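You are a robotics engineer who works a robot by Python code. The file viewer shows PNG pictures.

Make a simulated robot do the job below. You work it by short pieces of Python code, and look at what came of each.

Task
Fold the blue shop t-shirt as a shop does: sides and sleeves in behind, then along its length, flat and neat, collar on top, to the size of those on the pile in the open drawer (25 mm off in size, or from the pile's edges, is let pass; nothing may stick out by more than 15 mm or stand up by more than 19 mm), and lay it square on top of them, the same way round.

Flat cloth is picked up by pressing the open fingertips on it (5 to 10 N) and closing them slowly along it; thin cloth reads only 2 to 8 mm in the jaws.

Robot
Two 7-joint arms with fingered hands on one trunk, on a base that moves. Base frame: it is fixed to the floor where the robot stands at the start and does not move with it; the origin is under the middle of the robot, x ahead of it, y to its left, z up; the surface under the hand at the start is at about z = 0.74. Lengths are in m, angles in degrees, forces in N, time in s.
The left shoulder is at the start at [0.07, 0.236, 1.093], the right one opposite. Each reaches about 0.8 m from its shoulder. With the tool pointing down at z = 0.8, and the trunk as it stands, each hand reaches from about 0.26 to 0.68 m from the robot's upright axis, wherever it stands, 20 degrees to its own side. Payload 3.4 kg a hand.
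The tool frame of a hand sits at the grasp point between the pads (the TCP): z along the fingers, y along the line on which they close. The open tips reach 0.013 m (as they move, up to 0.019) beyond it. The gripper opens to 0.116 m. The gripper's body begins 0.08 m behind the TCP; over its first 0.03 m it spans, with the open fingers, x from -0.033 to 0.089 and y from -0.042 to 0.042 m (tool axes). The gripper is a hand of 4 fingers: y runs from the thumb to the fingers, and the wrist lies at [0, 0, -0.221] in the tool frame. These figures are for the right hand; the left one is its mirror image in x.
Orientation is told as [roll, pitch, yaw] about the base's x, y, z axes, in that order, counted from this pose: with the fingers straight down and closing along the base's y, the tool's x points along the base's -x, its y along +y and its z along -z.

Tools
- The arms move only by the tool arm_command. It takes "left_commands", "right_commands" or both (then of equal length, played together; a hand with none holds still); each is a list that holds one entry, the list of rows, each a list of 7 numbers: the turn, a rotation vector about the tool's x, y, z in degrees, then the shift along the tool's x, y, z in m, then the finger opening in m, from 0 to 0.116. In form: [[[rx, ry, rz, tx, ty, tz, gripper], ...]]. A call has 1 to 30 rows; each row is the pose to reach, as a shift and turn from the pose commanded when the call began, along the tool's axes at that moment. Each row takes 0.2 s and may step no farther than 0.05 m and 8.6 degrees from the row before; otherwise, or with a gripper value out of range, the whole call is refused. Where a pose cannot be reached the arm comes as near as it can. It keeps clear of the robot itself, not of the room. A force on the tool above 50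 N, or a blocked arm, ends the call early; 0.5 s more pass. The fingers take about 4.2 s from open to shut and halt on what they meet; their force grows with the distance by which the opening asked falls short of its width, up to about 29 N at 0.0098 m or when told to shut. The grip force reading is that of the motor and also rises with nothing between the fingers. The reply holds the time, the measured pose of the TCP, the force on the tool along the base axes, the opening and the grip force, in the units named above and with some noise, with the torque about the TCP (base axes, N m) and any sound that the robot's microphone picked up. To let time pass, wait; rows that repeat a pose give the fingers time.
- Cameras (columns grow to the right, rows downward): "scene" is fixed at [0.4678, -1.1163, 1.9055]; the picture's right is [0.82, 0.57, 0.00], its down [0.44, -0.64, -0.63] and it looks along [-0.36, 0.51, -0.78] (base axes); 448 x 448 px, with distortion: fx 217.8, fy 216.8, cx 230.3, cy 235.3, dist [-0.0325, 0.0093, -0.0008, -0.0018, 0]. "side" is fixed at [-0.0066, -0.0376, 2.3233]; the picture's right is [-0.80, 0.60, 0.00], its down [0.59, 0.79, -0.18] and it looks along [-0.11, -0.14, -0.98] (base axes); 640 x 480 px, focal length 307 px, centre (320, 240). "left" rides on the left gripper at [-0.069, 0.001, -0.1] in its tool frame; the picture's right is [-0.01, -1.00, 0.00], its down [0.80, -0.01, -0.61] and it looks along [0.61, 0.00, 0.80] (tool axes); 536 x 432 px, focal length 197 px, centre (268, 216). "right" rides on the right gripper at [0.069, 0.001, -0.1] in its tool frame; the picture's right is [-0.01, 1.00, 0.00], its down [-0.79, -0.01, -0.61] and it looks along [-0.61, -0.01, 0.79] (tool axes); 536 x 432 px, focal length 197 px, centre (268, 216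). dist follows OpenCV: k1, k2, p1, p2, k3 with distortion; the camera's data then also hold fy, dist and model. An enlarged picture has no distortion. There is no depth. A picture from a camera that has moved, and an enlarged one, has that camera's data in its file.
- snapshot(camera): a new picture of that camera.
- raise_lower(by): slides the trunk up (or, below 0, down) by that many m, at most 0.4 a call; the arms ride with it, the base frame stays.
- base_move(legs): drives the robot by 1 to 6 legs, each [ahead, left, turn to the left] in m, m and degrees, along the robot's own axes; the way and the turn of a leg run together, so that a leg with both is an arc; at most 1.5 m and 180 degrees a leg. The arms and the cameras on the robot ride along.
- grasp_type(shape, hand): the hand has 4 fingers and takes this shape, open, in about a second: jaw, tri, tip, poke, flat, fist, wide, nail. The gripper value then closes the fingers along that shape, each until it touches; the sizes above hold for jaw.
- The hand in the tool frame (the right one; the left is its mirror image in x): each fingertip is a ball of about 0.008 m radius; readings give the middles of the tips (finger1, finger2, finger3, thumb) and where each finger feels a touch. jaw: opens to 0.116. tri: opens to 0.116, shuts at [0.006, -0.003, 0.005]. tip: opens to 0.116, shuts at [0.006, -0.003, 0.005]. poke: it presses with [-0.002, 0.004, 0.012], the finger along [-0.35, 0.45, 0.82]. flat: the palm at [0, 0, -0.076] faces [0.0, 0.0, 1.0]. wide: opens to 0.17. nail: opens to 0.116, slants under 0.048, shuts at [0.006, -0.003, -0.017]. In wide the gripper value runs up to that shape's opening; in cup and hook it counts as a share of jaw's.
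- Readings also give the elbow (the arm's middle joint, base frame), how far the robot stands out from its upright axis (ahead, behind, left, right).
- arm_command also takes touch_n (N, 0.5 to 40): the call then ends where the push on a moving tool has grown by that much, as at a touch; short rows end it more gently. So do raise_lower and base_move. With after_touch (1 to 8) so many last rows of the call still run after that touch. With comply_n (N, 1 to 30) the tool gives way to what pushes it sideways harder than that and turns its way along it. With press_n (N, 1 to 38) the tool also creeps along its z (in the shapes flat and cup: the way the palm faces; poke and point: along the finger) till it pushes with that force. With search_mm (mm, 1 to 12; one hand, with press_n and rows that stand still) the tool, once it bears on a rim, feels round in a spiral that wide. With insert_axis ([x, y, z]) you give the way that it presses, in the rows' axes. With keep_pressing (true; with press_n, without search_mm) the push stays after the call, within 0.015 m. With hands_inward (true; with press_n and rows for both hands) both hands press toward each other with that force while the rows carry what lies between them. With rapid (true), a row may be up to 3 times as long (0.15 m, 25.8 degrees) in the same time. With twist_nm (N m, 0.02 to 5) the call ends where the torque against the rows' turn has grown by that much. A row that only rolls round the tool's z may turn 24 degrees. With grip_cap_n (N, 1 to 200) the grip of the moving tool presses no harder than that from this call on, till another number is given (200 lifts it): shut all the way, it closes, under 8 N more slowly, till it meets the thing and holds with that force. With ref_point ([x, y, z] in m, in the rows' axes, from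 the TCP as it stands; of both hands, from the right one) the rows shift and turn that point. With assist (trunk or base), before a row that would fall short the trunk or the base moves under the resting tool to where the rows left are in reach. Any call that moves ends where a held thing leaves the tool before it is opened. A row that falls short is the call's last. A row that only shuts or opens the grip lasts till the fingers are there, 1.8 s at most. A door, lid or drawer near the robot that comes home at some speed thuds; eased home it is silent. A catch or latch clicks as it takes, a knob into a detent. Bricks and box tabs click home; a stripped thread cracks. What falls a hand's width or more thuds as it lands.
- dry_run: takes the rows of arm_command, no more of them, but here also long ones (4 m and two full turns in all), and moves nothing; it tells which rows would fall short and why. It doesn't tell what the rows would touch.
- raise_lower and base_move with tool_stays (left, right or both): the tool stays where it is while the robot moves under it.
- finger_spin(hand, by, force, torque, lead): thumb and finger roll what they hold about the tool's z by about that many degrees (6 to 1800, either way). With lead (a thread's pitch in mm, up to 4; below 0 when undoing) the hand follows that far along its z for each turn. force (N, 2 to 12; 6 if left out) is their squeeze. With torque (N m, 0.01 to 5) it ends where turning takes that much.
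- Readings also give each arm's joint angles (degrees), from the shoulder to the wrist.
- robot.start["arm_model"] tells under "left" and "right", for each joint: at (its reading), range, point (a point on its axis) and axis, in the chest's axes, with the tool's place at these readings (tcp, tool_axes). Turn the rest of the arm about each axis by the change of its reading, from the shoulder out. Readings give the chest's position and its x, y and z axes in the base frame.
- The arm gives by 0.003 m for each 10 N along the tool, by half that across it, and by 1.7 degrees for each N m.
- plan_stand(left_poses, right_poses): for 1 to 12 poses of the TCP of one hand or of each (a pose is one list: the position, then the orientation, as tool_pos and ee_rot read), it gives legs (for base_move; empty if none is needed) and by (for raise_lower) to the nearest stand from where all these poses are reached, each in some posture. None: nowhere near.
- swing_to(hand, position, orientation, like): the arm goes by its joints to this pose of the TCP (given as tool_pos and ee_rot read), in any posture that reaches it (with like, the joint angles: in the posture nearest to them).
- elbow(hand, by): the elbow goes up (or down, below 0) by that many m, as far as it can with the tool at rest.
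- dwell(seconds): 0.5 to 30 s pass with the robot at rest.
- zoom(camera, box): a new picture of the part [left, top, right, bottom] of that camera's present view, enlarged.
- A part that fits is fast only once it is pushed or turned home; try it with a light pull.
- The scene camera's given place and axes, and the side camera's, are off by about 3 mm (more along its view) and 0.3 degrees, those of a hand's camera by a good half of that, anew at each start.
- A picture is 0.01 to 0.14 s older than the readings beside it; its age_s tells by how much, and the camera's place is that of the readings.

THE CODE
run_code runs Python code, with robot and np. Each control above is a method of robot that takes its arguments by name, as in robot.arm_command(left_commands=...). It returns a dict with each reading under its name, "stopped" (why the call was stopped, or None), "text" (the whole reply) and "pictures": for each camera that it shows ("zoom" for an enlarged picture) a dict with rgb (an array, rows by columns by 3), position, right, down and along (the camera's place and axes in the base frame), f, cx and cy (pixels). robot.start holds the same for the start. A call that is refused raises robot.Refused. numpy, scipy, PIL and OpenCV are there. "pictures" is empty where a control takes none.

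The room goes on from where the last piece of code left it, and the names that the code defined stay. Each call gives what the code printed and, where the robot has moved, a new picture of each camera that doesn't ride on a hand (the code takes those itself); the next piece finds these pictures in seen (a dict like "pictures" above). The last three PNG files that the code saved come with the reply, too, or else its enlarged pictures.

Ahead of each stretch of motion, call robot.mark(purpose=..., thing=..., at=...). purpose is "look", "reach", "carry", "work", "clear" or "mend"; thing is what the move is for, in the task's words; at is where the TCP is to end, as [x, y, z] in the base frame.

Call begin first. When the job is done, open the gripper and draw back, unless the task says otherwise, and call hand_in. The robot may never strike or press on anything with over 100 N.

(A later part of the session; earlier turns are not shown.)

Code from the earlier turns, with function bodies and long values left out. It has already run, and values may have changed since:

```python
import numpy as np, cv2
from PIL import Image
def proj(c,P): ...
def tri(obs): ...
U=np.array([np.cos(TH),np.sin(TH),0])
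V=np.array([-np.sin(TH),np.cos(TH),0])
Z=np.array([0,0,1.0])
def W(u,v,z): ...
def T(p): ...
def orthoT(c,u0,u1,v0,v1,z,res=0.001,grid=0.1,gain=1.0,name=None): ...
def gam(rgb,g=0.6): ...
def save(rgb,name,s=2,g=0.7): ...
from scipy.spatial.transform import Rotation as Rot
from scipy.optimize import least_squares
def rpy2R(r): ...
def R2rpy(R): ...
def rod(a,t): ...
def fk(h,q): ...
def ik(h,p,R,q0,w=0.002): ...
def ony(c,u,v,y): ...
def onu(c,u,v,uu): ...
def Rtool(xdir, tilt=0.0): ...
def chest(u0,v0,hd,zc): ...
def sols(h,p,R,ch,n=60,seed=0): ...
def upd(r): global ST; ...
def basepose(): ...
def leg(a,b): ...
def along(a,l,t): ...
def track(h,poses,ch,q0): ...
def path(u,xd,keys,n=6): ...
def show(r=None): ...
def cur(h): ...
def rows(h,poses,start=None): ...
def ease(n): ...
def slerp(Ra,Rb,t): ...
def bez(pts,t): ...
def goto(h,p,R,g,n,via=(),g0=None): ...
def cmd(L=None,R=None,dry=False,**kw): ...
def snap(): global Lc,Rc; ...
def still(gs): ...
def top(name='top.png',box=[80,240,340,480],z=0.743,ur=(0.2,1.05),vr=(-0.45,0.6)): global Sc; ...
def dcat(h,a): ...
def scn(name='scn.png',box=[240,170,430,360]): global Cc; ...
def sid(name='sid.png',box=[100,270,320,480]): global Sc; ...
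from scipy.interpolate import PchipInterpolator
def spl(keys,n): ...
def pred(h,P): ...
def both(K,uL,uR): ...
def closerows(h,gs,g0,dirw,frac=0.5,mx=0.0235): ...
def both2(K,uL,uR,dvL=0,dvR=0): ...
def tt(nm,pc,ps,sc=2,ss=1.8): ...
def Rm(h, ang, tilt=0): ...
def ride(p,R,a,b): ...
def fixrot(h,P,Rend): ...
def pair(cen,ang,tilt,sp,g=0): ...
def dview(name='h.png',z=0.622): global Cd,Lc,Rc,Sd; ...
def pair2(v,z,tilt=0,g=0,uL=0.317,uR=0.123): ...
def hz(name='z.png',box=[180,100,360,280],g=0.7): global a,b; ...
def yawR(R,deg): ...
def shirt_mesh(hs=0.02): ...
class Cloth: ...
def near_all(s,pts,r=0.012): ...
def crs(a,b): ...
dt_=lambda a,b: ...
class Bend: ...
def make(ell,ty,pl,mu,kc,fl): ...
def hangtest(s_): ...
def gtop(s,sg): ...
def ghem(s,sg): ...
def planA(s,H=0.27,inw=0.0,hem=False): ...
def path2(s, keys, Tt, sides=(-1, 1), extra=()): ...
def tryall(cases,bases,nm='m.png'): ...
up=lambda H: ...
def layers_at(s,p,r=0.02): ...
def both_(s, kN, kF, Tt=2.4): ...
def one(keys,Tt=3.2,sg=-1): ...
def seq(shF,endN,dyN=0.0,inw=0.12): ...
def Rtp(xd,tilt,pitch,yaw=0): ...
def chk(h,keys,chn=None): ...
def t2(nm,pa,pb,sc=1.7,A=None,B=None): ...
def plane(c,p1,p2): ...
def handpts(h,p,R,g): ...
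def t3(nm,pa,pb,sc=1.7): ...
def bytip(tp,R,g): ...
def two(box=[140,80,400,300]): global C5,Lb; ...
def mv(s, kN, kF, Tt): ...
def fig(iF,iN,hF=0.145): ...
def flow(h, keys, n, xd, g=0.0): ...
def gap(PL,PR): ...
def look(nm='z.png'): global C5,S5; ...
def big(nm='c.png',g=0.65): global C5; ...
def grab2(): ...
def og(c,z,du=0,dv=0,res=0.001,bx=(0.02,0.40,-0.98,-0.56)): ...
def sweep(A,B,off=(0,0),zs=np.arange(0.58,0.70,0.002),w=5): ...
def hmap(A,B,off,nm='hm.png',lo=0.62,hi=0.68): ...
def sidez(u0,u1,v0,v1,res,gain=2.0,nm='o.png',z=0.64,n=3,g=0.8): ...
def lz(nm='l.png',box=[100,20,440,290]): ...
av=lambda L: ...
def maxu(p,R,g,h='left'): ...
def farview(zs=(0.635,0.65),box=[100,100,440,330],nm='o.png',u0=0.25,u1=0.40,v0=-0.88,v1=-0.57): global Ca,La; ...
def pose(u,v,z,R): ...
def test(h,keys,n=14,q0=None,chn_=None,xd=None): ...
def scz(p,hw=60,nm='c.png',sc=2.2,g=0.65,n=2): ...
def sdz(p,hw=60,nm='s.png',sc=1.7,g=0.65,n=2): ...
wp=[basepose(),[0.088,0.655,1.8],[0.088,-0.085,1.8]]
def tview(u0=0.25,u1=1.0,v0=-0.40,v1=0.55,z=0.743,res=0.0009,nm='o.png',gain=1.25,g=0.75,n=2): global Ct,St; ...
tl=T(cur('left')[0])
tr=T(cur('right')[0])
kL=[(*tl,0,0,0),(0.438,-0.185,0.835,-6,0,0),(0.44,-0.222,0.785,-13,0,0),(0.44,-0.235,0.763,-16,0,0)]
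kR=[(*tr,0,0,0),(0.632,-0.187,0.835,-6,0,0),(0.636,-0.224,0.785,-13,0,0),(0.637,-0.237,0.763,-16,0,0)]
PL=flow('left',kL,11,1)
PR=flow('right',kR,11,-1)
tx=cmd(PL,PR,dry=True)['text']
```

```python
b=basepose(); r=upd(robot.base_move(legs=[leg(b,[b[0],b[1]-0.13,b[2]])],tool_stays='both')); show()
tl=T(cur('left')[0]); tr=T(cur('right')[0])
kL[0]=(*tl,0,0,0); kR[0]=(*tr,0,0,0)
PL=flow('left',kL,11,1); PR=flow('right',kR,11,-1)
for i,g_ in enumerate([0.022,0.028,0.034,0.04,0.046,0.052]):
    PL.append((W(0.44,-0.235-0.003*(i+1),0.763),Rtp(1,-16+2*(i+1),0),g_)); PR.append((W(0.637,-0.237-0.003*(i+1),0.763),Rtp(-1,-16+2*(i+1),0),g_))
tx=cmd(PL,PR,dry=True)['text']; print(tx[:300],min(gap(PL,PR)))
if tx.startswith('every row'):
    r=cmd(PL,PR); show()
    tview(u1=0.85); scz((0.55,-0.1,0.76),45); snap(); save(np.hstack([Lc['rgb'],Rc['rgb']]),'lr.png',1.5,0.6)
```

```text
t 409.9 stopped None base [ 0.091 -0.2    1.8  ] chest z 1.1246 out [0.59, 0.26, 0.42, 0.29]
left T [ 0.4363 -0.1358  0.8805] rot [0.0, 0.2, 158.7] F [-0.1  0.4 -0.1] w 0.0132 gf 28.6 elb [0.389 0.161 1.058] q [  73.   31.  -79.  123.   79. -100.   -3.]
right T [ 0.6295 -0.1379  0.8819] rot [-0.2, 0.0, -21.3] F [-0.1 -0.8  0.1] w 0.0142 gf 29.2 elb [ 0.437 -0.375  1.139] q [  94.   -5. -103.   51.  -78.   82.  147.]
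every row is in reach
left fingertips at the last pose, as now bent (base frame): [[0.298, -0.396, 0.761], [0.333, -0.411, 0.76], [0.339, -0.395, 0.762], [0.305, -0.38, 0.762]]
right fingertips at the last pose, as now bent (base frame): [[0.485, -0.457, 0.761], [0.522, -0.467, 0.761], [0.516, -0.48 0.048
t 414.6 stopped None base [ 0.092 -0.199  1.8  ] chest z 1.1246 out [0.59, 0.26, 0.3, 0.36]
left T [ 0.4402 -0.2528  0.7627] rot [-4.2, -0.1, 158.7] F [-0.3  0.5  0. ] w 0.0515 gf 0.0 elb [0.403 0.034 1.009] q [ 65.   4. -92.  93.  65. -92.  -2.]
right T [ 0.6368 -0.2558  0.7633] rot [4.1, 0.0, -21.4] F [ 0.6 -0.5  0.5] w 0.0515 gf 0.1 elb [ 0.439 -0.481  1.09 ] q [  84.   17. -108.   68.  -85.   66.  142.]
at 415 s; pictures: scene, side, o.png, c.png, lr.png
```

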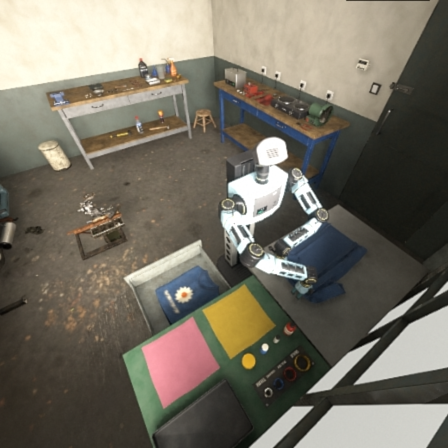

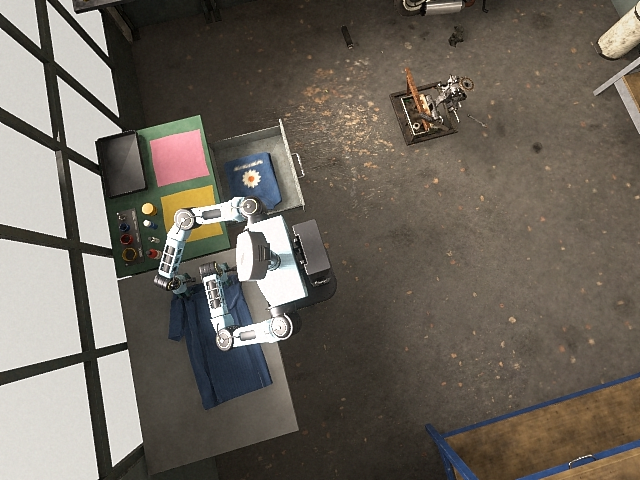

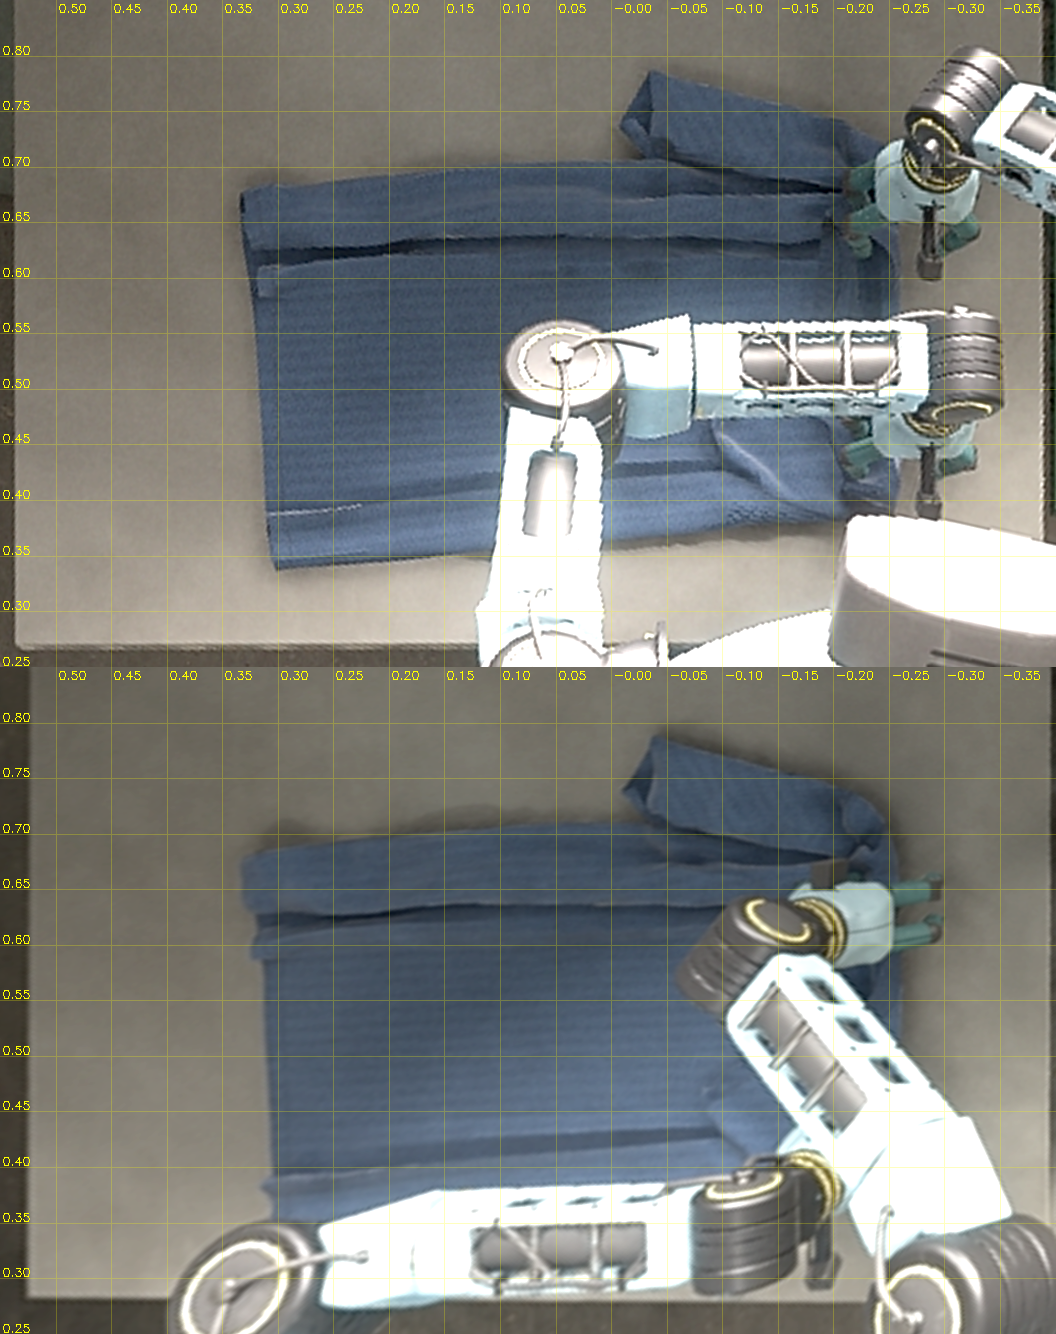

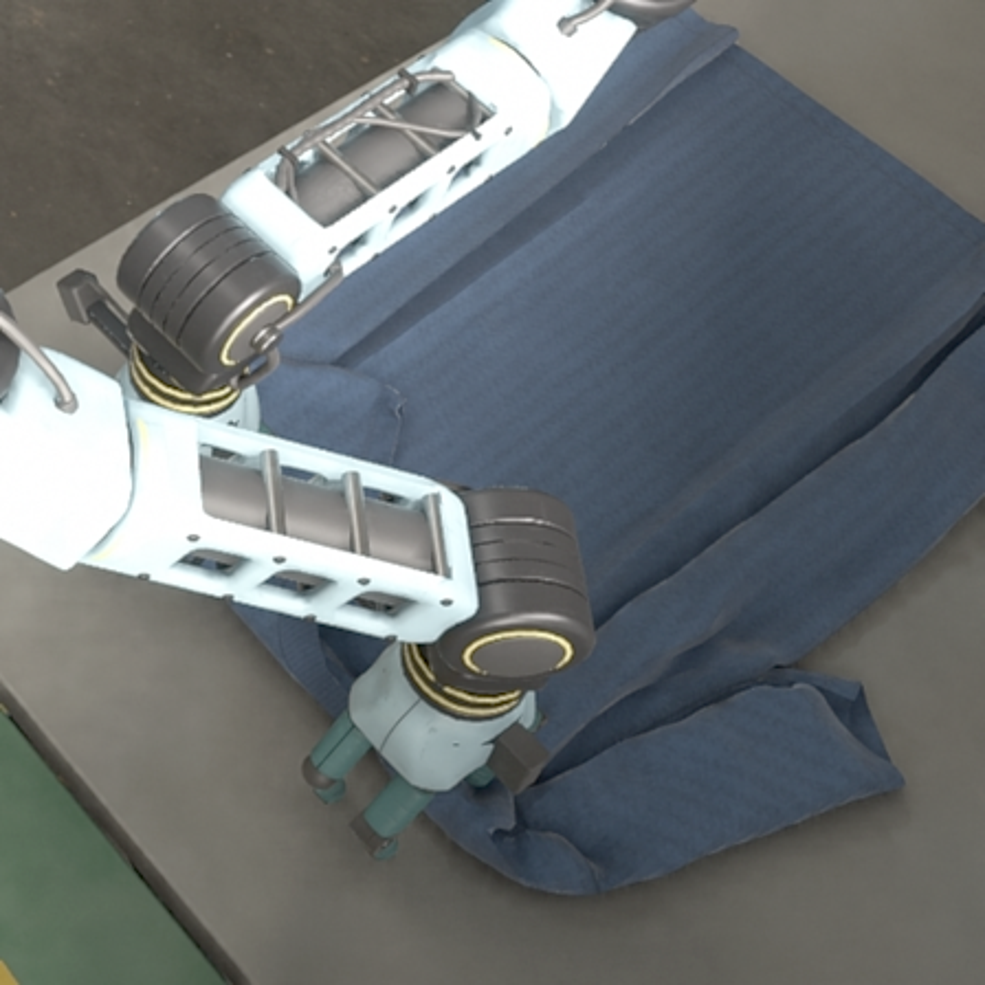

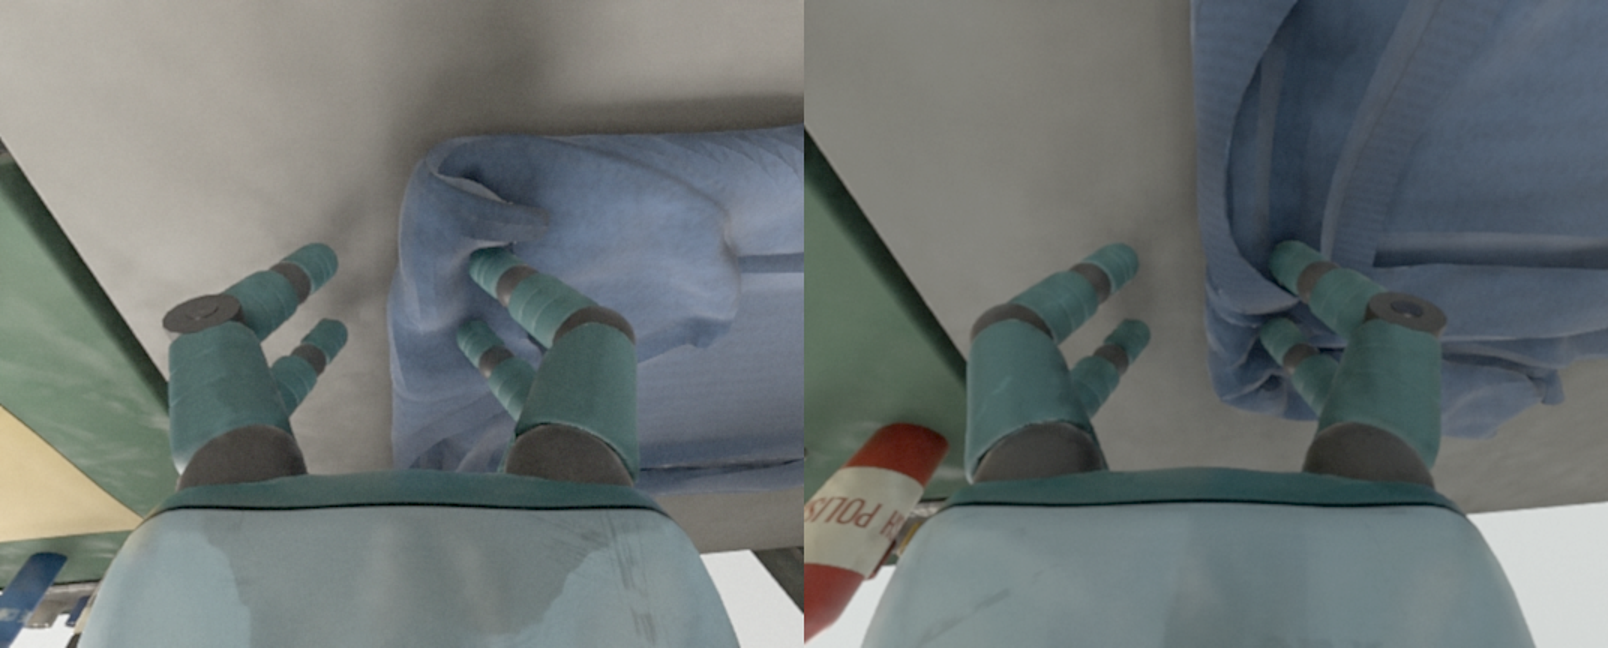

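```python
robot.mark(purpose='mend',thing='blue shop t-shirt',at=list(W(0.44,-0.36,0.77)))
def tipv(u,v,z,t,g,xd):
    R=Rtp(xd,t,0); e=np.cos(np.radians(t))*V-np.sin(np.radians(t))*Z
    return (W(u,v,z)-e*(g/2+0.008)-R[:,2]*0.004,R,g)
K=PchipInterpolator([0,0.15,0.4,0.8,1],np.array([(-0.219,0.761,-4),(-0.222,0.7545,3),(-0.25,0.7525,12),(-0.31,0.7515,15),(-0.335,0.753,15)]))(ease(14))
PL=[tipv(0.44,k[0],k[1],k[2],0.0515,1) for k in K]; PR=[tipv(0.637,k[0]-0.003,k[1],k[2],0.0515,-1) for k in K]
tx=cmd(PL,PR,dry=True)['text']; print(tx[:100],min(gap(PL,PR))); assert tx.startswith('every row')
r=cmd(PL,PR); show()
tview(u1=0.85,v1=0.15,v0=-0.45,res=0.0007); scz((0.55,-0.15,0.76),40); snap(); save(np.hstack([Lc['rgb'],Rc['rgb']]),'lr.png',1.5,0.6)
```

```text
every row is in reach
left fingertips at the last pose, as now bent (base frame): [[0.246, -0.527, 0 0.052
t 417.8 stopped None base [ 0.091 -0.2    1.8  ] chest z 1.1253 out [0.59, 0.26, 0.29, 0.39]
left T [ 0.4402 -0.3658  0.7686] rot [14.7, 0.2, 158.8] F [0.1 2.5 7.2] w 0.0518 gf 0.1 elb [ 0.392 -0.008  0.994] q [ 61.  -5. -88.  84.  61. -76.  -4.]
right T [ 0.6366 -0.369   0.7664] rot [-14.9, 0.0, -21.3] F [0.1 0.9 3.1] w 0.0518 gf 0.0 elb [ 0.436 -0.504  1.109] q [  89.   22. -117.   71.  -91.   76.  143.]
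at 418 s; pictures: scene, side, o.png, c.png, lr.png
```

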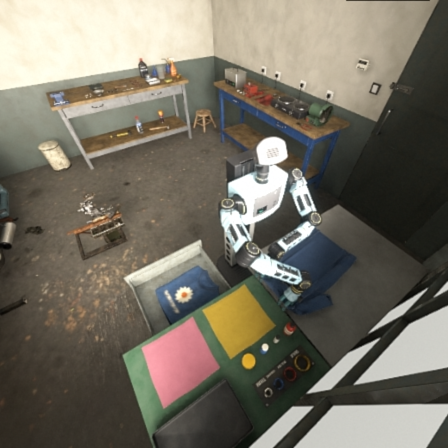

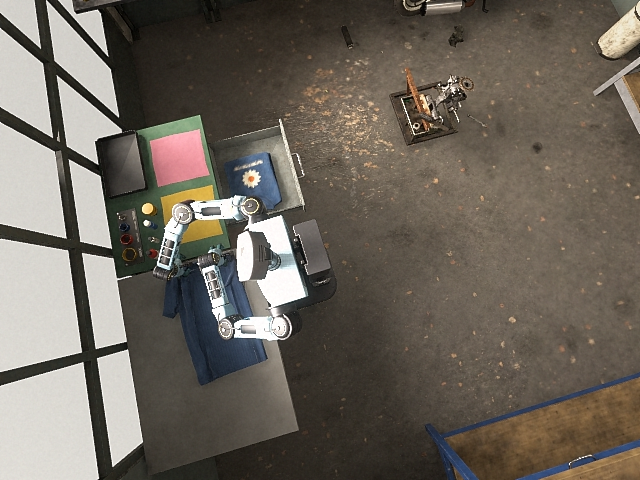

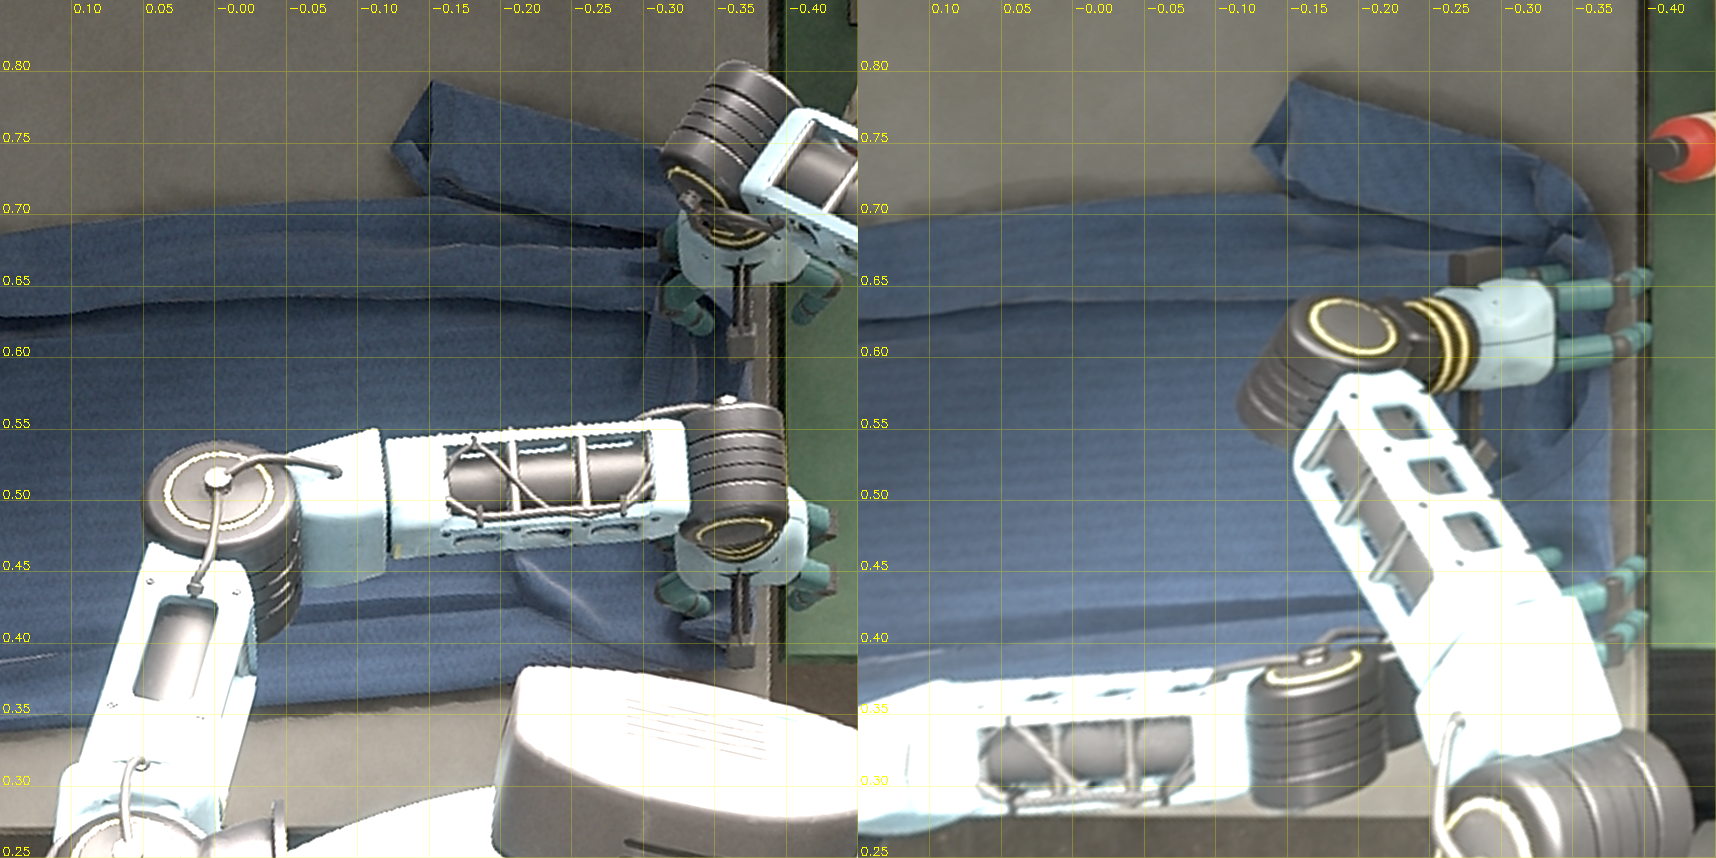

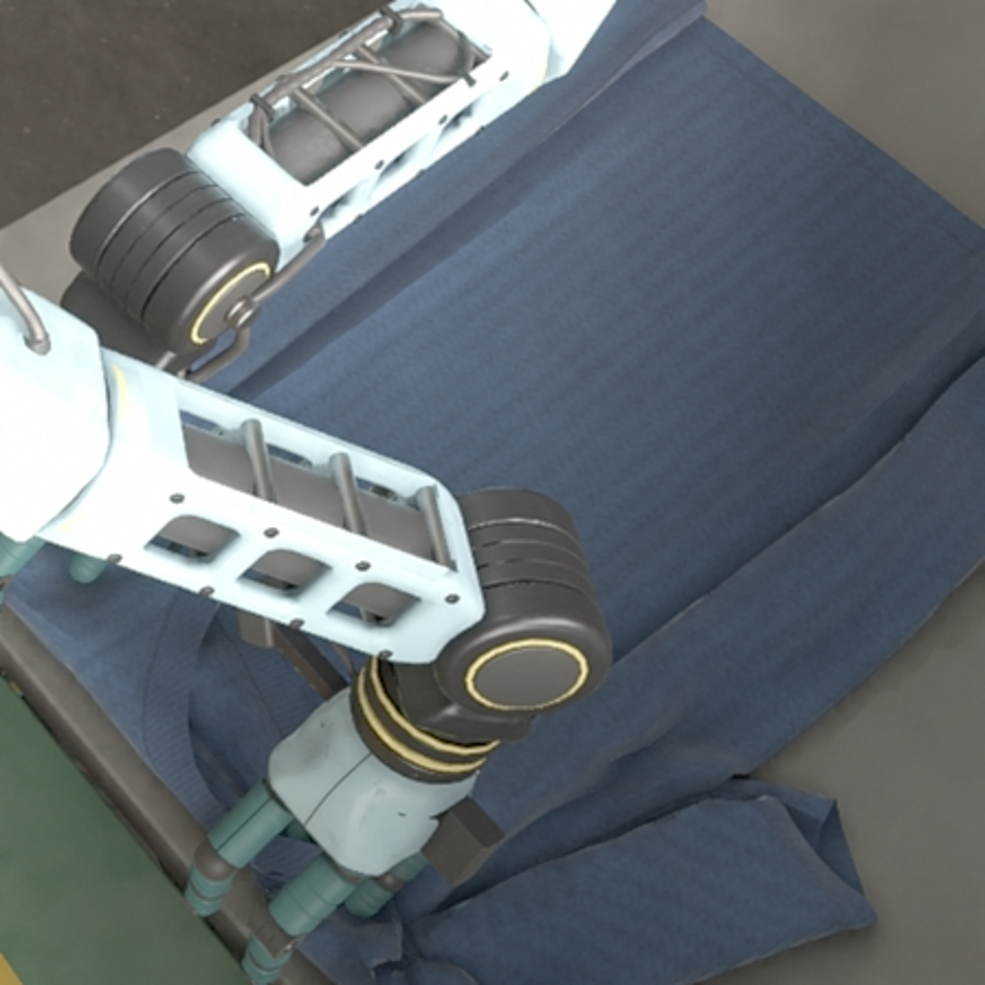

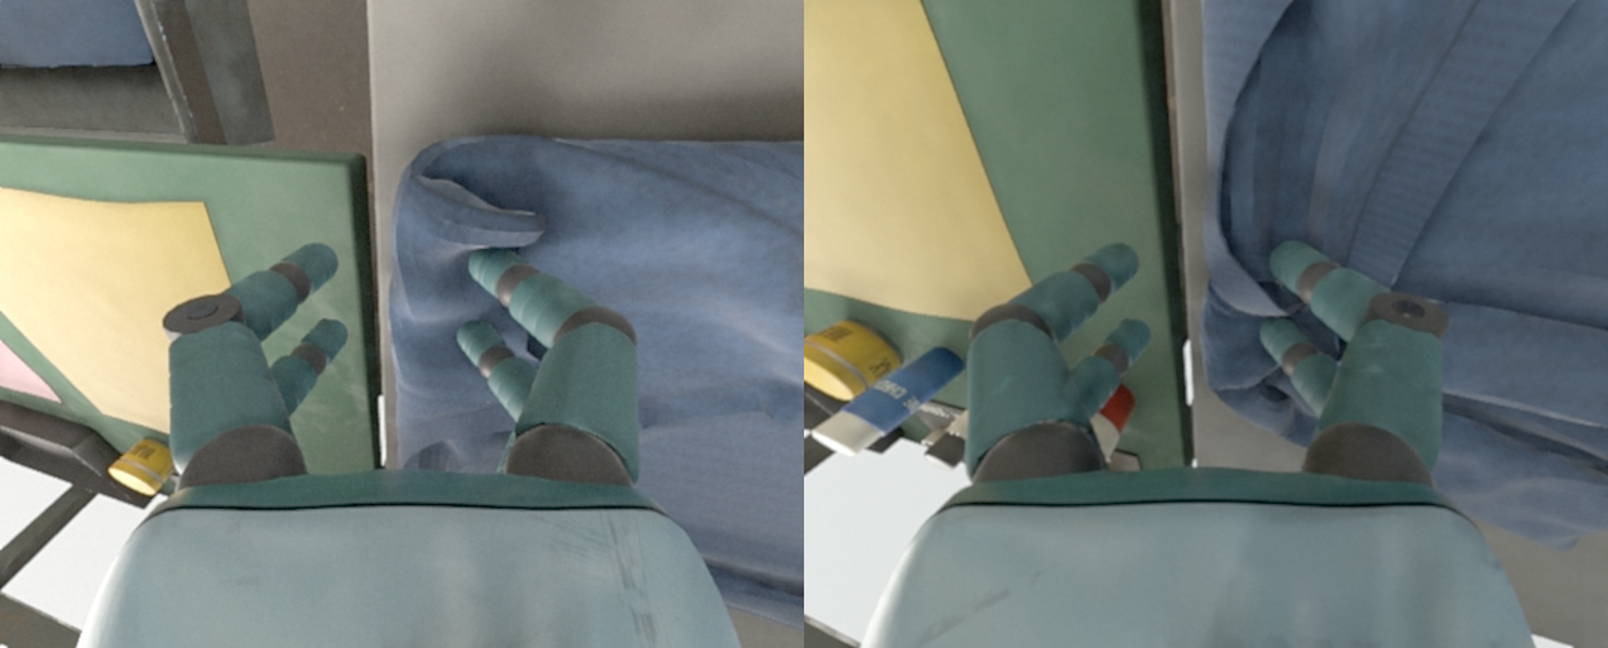

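```python
robot.mark(purpose='mend',thing='blue shop t-shirt',at=list(W(0.56,0.03,0.84)))
tl=T(cur('left')[0]); tr=T(cur('right')[0])
PL=flow('left',[(*tl,14.7,0,0),(0.44,-0.36,0.80,12,0,0),(0.47,-0.20,0.845,5,0,0),(0.55,0.03,0.84,0,0,0)],16,1,g=0.0515)
PR=flow('right',[(*tr,14.9,0,0),(0.635,-0.372,0.80,12,0,0),(0.61,-0.42,0.865,5,0,0),(0.575,-0.44,0.87,0,0,0)],16,-1)
PR=[(p,R,max(0.012,0.0515-0.004*max(0,i-3))) for i,(p,R,g) in enumerate(PR)]
print(gap(PL,PR)); print([handpts('right',*PR[i]) for i in (8,15)])
tx=cmd(PL,PR,dry=True)['text']; print(tx[:200])
```

```text
[0.052, 0.052, 0.052, 0.052, 0.051, 0.051, 0.045, 0.063, 0.099, 0.14, 0.175, 0.218, 0.262, 0.303, 0.34, 0.369]
[{'tip+': [0.599, -0.385, 0.847], 'tip-': [0.599, -0.432, 0.853], 'tip+b': [0.637, -0.385, 0.847], 'tip-b': [0.637, -0.432, 0.853], 'kn+': [0.591, -0.342, 0.897], 'kn-': [0.591, -0.462, 0.912], 'kn+b': [0.645, -0.342, 0.897], 'kn-b': [0.645, -0.462, 0.912], 'cam': [0.528, -0.396, 0.954], 'box': [0.673, -0.395, 0.964], 'wrist': [0.618, -0.382, 1.074]}, {'tip+': [0.556, -0.426, 0.865], 'tip-': [0.556, -0.454, 0.865], 'tip+b': [0.594, -0.426, 0.865], 'tip-b': [0.594, -0.454, 0.865], 'kn+': [0.548, -0.385, 0.92], 'kn-': [0.548, -0.495, 0.92], 'kn+b': [0.602, -0.385, 0.92], 'kn-b': [0.602, -0.495, 0.92], 'cam': [0.485, -0.44, 0.97], 'box': [0.63, -0.44, 0.98], 'wrist': [0.575, -0.44, 1.091]}]
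every row is in reach
left fingertips at the last pose, as now bent (base frame): [[0.493, -0.198, 0.83], [0.529, -0.211, 0.83], [0.554, -0.148, 0.829], [0.518, -0.134, 0.829]]
right fingertips at the
at 418 s; pictures: scene, side
```

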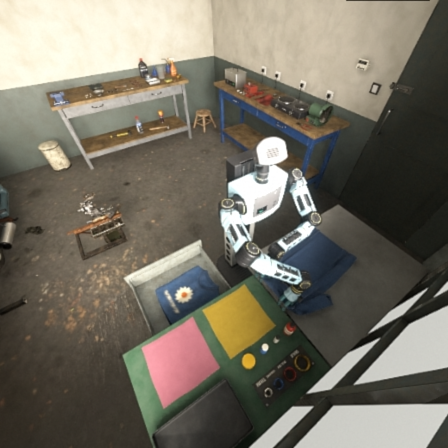

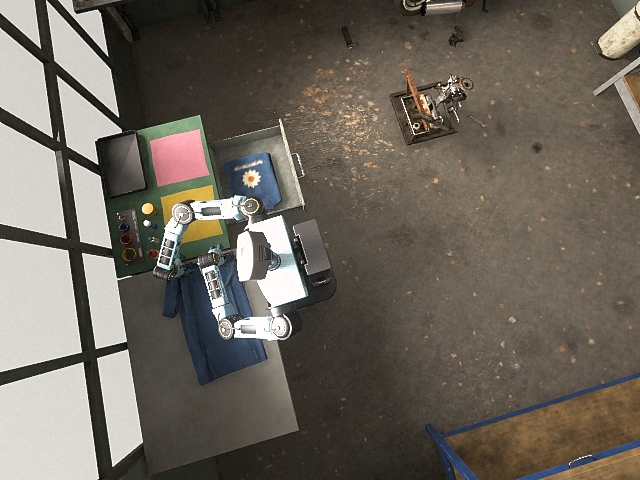

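```python
robot.mark(purpose='mend',thing='blue shop t-shirt',at=list(W(0.55,0.14,0.82)))
PL=flow('left',[(*tl,14.7,0,0),(0.44,-0.355,0.805,12,0,0),(0.47,-0.15,0.845,5,0,0),(0.55,0.14,0.83,0,0,0)],20,1,g=0.0515)
PR=flow('right',[(*tr,14.9,0,0),(0.637,-0.368,0.80,12,0,0),(0.625,-0.35,0.835,5,0,0),(0.59,-0.32,0.84,0,0,0)],20,-1)
PR=[(p,R,max(0.012,0.0515-0.004*max(0,i-5))) for i,(p,R,g) in enumerate(PR)]
tx=cmd(PL,PR,dry=True)['text']; print(tx[:60],min(gap(PL,PR))); assert tx.startswith('every row')
r=cmd(PL,PR); show()
tview(u1=0.85,v1=0.3,v0=-0.45,res=0.0008); snap()
c=robot.zoom(camera='right',box=[120,0,420,330])['pictures']['zoom']
Image.fromarray(np.hstack([orthoT(dict(k,rgb=gam(k['rgb'],0.65)),0.36,0.80,-0.42,-0.15,0.75,res=0.0005,grid=0.05) for k in (Rc,St,Ct)])).save('r.png'); save(np.hstack([Lc['rgb'],Rc['rgb']]),'lr.png',1.5,0.6)
```

```text
every row is in reach
left fingertips at the last pose, as n 0.051
Traceback (most recent call last):
  File "code175", line 6, in <module>
    r=cmd(PL,PR); show()
  File "code17", line 23, in cmd
    return upd(robot.arm_command(**a,**kw))
               ~~~~~~~~~~~~~~~~~^^^^^^^^^^
Refused: row 11 steps farther than a row can; nothing moved
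at 418 s; pictures: scene, side
```

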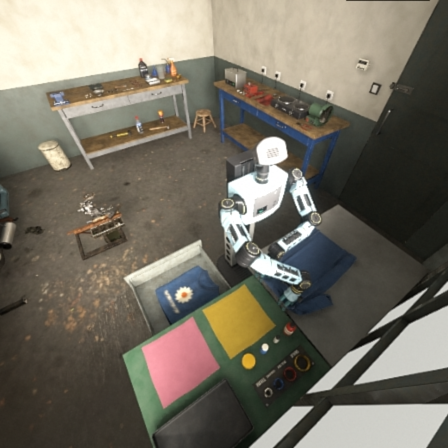

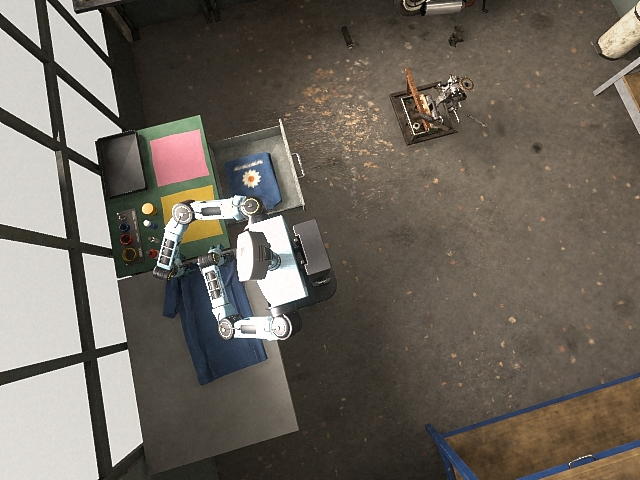

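```python
def fl(h,keys,n,g,g0=None,gd=0):
    # keys (u,v,z,tilt,pitch,yaw), first = present pose; rows evenly spaced along the way, eased; grip ramps from g0 after gd rows
    xd=1 if h=='left' else -1; k=np.array(keys,float)
    d=np.linalg.norm(np.diff(k[:,:3],axis=0),axis=1)+0.002*np.abs(np.diff(k[:,3:],axis=0)).max(1)+0.015; s=np.r_[0,np.cumsum(d)]; s/=s[-1]
    K=PchipInterpolator(s,k)(ease(n)); g0=g if g0 is None else g0
    return [(W(*q[:3]),Rtp(xd,*q[3:6]),float(g0+np.clip(g-g0,-0.0055*max(0,i+1-gd),0.0055*max(0,i+1-gd)))) for i,q in enumerate(K)]
def key(h):
    p,R=cur(h); xd=1 if h=='left' else -1
    f=lambda a:Rot.from_matrix(Rtp(xd,*a).T@R).as_rotvec()
    return (*T(p),*least_squares(f,KEY0.get(h,[0,0,0])).x)
KEY0={}
def go(PL=None,PR=None,**kw):
    tx=cmd(PL,PR,dry=True)['text']
    n=len(PL or PR); g_=min(gap(PL or [cur('left')]*n,PR or [cur('right')]*n))
    assert tx.startswith('every row'),tx[:400]
    assert g_>0.015,g_
    r=cmd(PL,PR,**kw); show(); return r
PL=fl('left',[key('left'),(0.44,-0.355,0.805,12,0,0),(0.47,-0.15,0.845,5,0,0),(0.55,0.14,0.83,0,0,0)],20,0.0515)
PR=fl('right',[key('right'),(0.637,-0.368,0.80,12,0,0),(0.625,-0.35,0.835,5,0,0),(0.59,-0.32,0.84,0,0,0)],20,0.012,0.0515,6)
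r=go(PL,PR)
tview(u1=0.85,v1=0.3,v0=-0.45,res=0.0008); snap()
Image.fromarray(np.hstack([orthoT(dict(k,rgb=(255*(k['rgb']/255)**0.65).astype(np.uint8)),0.36,0.80,-0.42,-0.15,0.75,res=0.0005,grid=0.05) for k in (Rc,St,Ct)])).save('r.png'); save(np.hstack([Lc['rgb'],Rc['rgb']]),'lr.png',1.5,0.6)
```

```text
t 423.1 stopped None base [ 0.092 -0.199  1.8  ] chest z 1.1253 out [0.54, 0.26, 0.54, 0.44]
left T [0.5506 0.1402 0.8225] rot [0.5, 0.1, 158.5] F [0.2 0.3 0.6] w 0.0512 gf 0.0 elb [0.276 0.277 1.076] q [ 66.  65. -75. 100.  80. -85. -58.]
right T [ 0.5904 -0.3201  0.8388] rot [-0.3, 0.0, -21.2] F [-0.  -0.8  0.4] w 0.0129 gf 0.1 elb [ 0.416 -0.557  1.147] q [  98.   34. -111.   93.  -85.   73.  150.]
at 423 s; pictures: scene, side, o.png, r.png, lr.png
```

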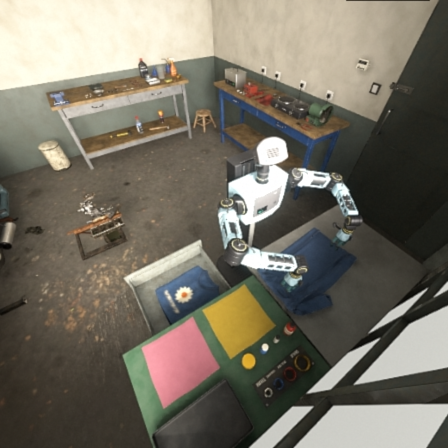

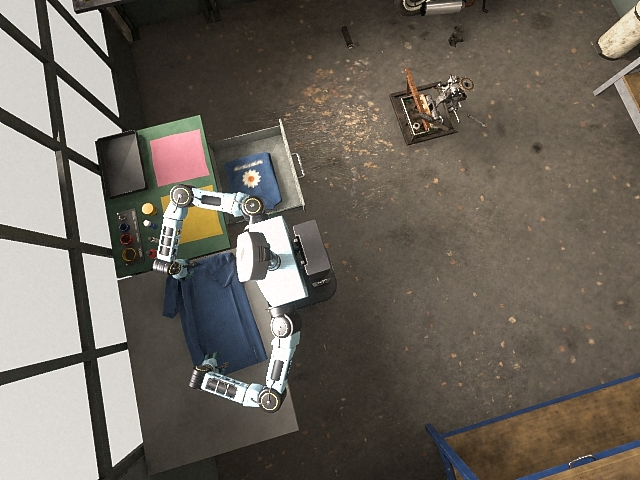

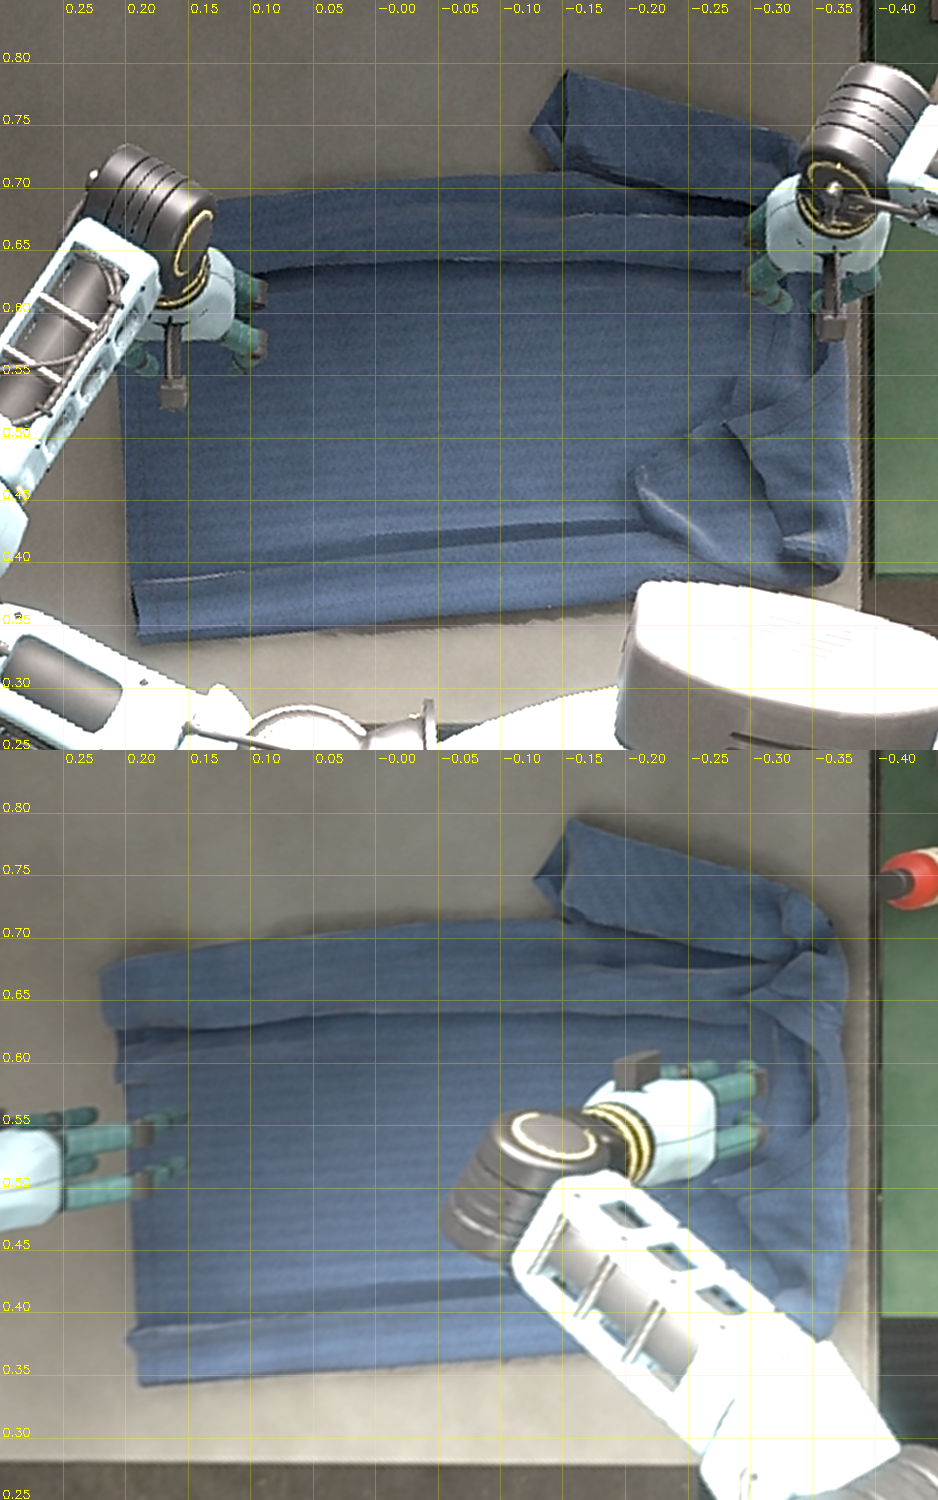

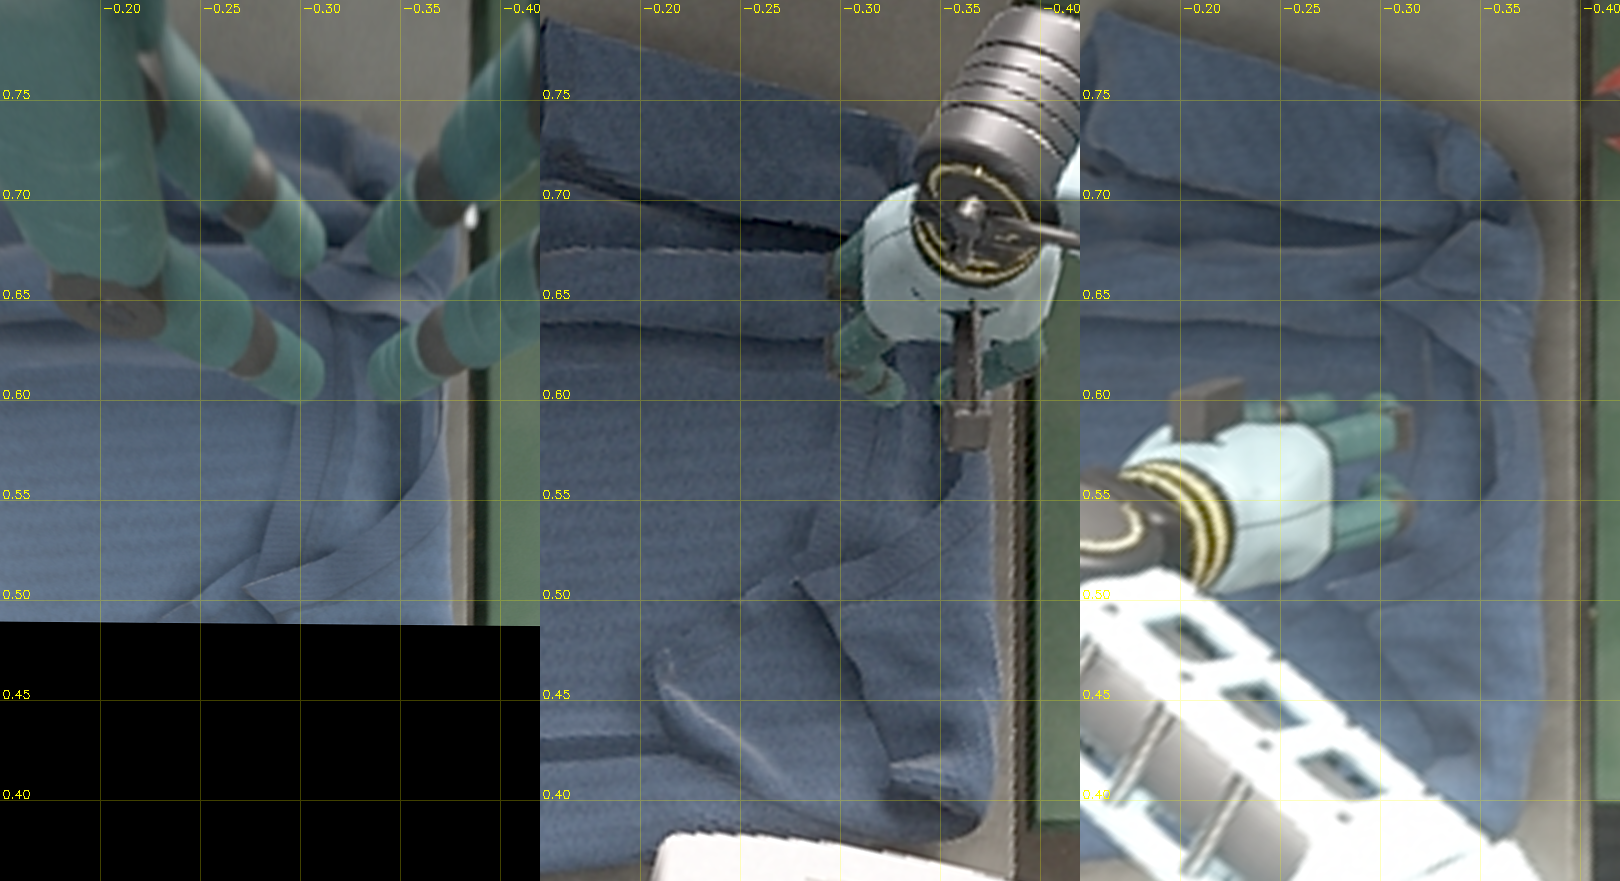

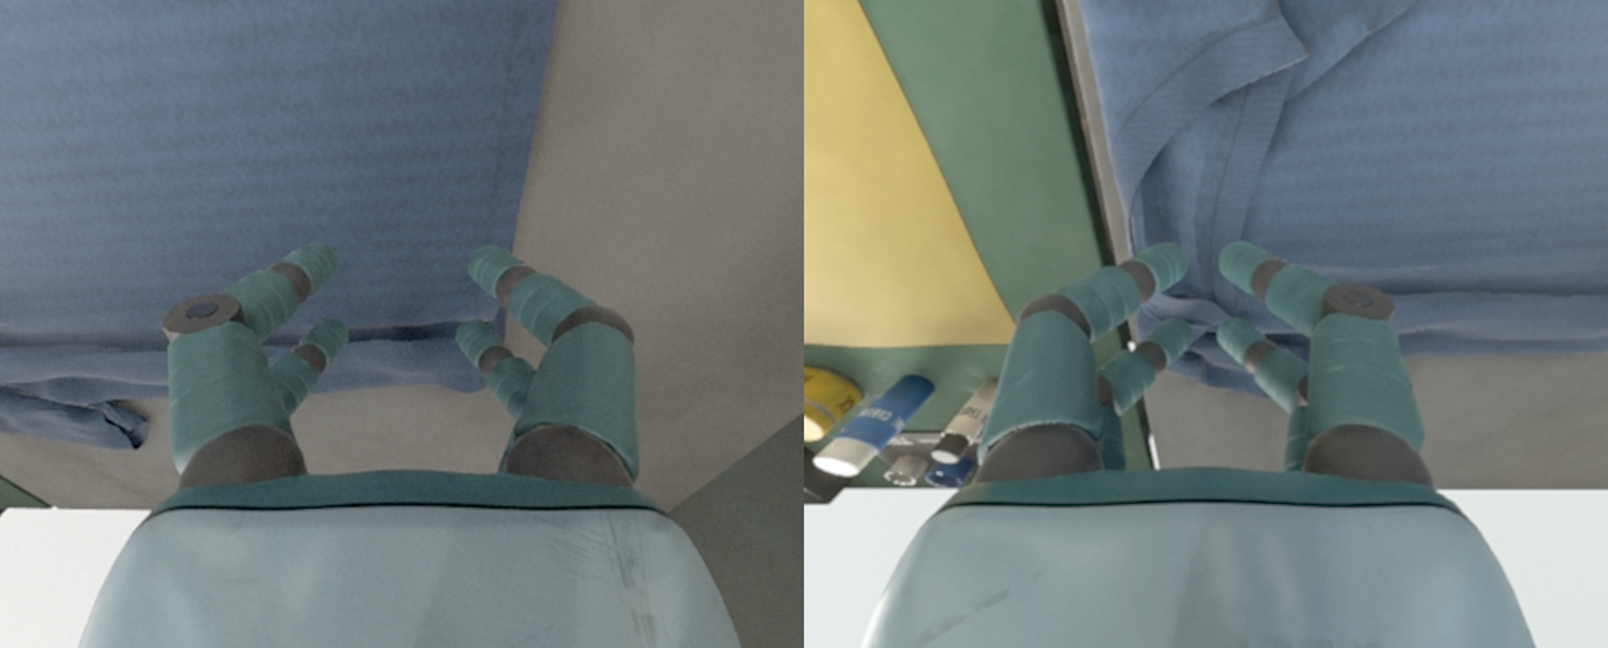

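```python
robot.mark(purpose='mend',thing='blue shop t-shirt',at=list(W(0.56,0.275,0.754)))
PL=fl('left',[key('left'),(0.547,0.14,0.757,0,0,0)],8,0.0515)
PR=fl('right',[key('right'),(0.58,-0.314,0.762,0,0,0)],8,0.0)
r=go(PL,PR)
r=upd(robot.arm_command(right_commands=still([0.0]*6),press_n=2.5)); show()
r=upd(robot.arm_command(left_commands=still([0.0515]*4),press_n=13)); show()
R_=cur('left')[1]; rw=[[0,0,0,*[float(x) for x in R_.T@((V*0.135+U*0.012)*t)],0.0515] for t in ease(14)]
r=upd(robot.arm_command(left_commands=[rw],press_n=13)); show()
tview(u1=0.85,v1=0.45,v0=-0.45,res=0.0009); snap(); save(np.hstack([Lc['rgb'],Rc['rgb']]),'lr.png',1.5,0.6)
```

```text
t 425.4 stopped None base [ 0.092 -0.199  1.8  ] chest z 1.1253 out [0.53, 0.26, 0.53, 0.43]
left T [0.5476 0.1401 0.7573] rot [-0.1, -0.2, 158.9] F [-0.2  0.3  1.2] w 0.0512 gf 0.0 elb [0.282 0.27  1.058] q [ 62.  63. -80.  96.  76. -76. -58.]
right T [ 0.5802 -0.3135  0.7615] rot [0.1, -0.1, -21.2] F [ 0.3 -1.2  0.3] w 0.0 gf 28.6 elb [ 0.421 -0.544  1.111] q [  89.   31. -114.   90.  -91.   65.  152.]
t 426.9 stopped None base [ 0.092 -0.199  1.8  ] chest z 1.1253 out [0.53, 0.26, 0.53, 0.43]
left T [0.547  0.1403 0.7573] rot [0.0, -0.3, 158.8] F [-0.   0.3  0.5] w 0.0515 gf 0.1 elb [0.281 0.271 1.059] q [ 62.  63. -80.  96.  76. -77. -58.]
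right T [ 0.5802 -0.3135  0.7583] rot [0.1, -0.2, -21.2] F [ 0.2 -1.4  1. ] w 0.0 gf 29.1 elb [ 0.421 -0.544  1.109] q [  89.   30. -114.   90.  -91.   65.  152.]
t 428.4 stopped None base [ 0.092 -0.199  1.8  ] chest z 1.1253 out [0.53, 0.26, 0.53, 0.43]
left T [0.5471 0.1397 0.7557] rot [-0.1, -0.2, 158.9] F [-0.3  1.7 13.9] w 0.0518 gf 0.0 elb [0.283 0.269 1.057] q [ 62.  62. -80.  95.  75. -76. -58.]
right T [ 0.5794 -0.3138  0.758 ] rot [0.2, -0.2, -21.2] F [-0.2 -1.4  0.9] w 0.0 gf 28.9 elb [ 0.422 -0.543  1.109] q [  89.   30. -114.   90.  -91.   65.  152.]
t 432.0 stopped None base [ 0.091 -0.2    1.8  ] chest z 1.1253 out [0.53, 0.26, 0.54, 0.43]
left T [0.5598 0.2727 0.7557] rot [0.0, 0.0, 158.8] F [-0.3 -2.8 12. ] w 0.0521 gf 0.1 elb [0.267 0.28  1.064] q [ 60.  66. -76.  76.  82. -74. -83.]
right T [ 0.5795 -0.3145  0.7579] rot [0.2, -0.2, -21.2] F [-0.4 -1.2  0.8] w 0.0 gf 3.0 elb [ 0.422 -0.543  1.109] q [  89.   30. -114.   90.  -91.   65.  152.]
at 432 s; pictures: scene, side, o.png, lr.png
```

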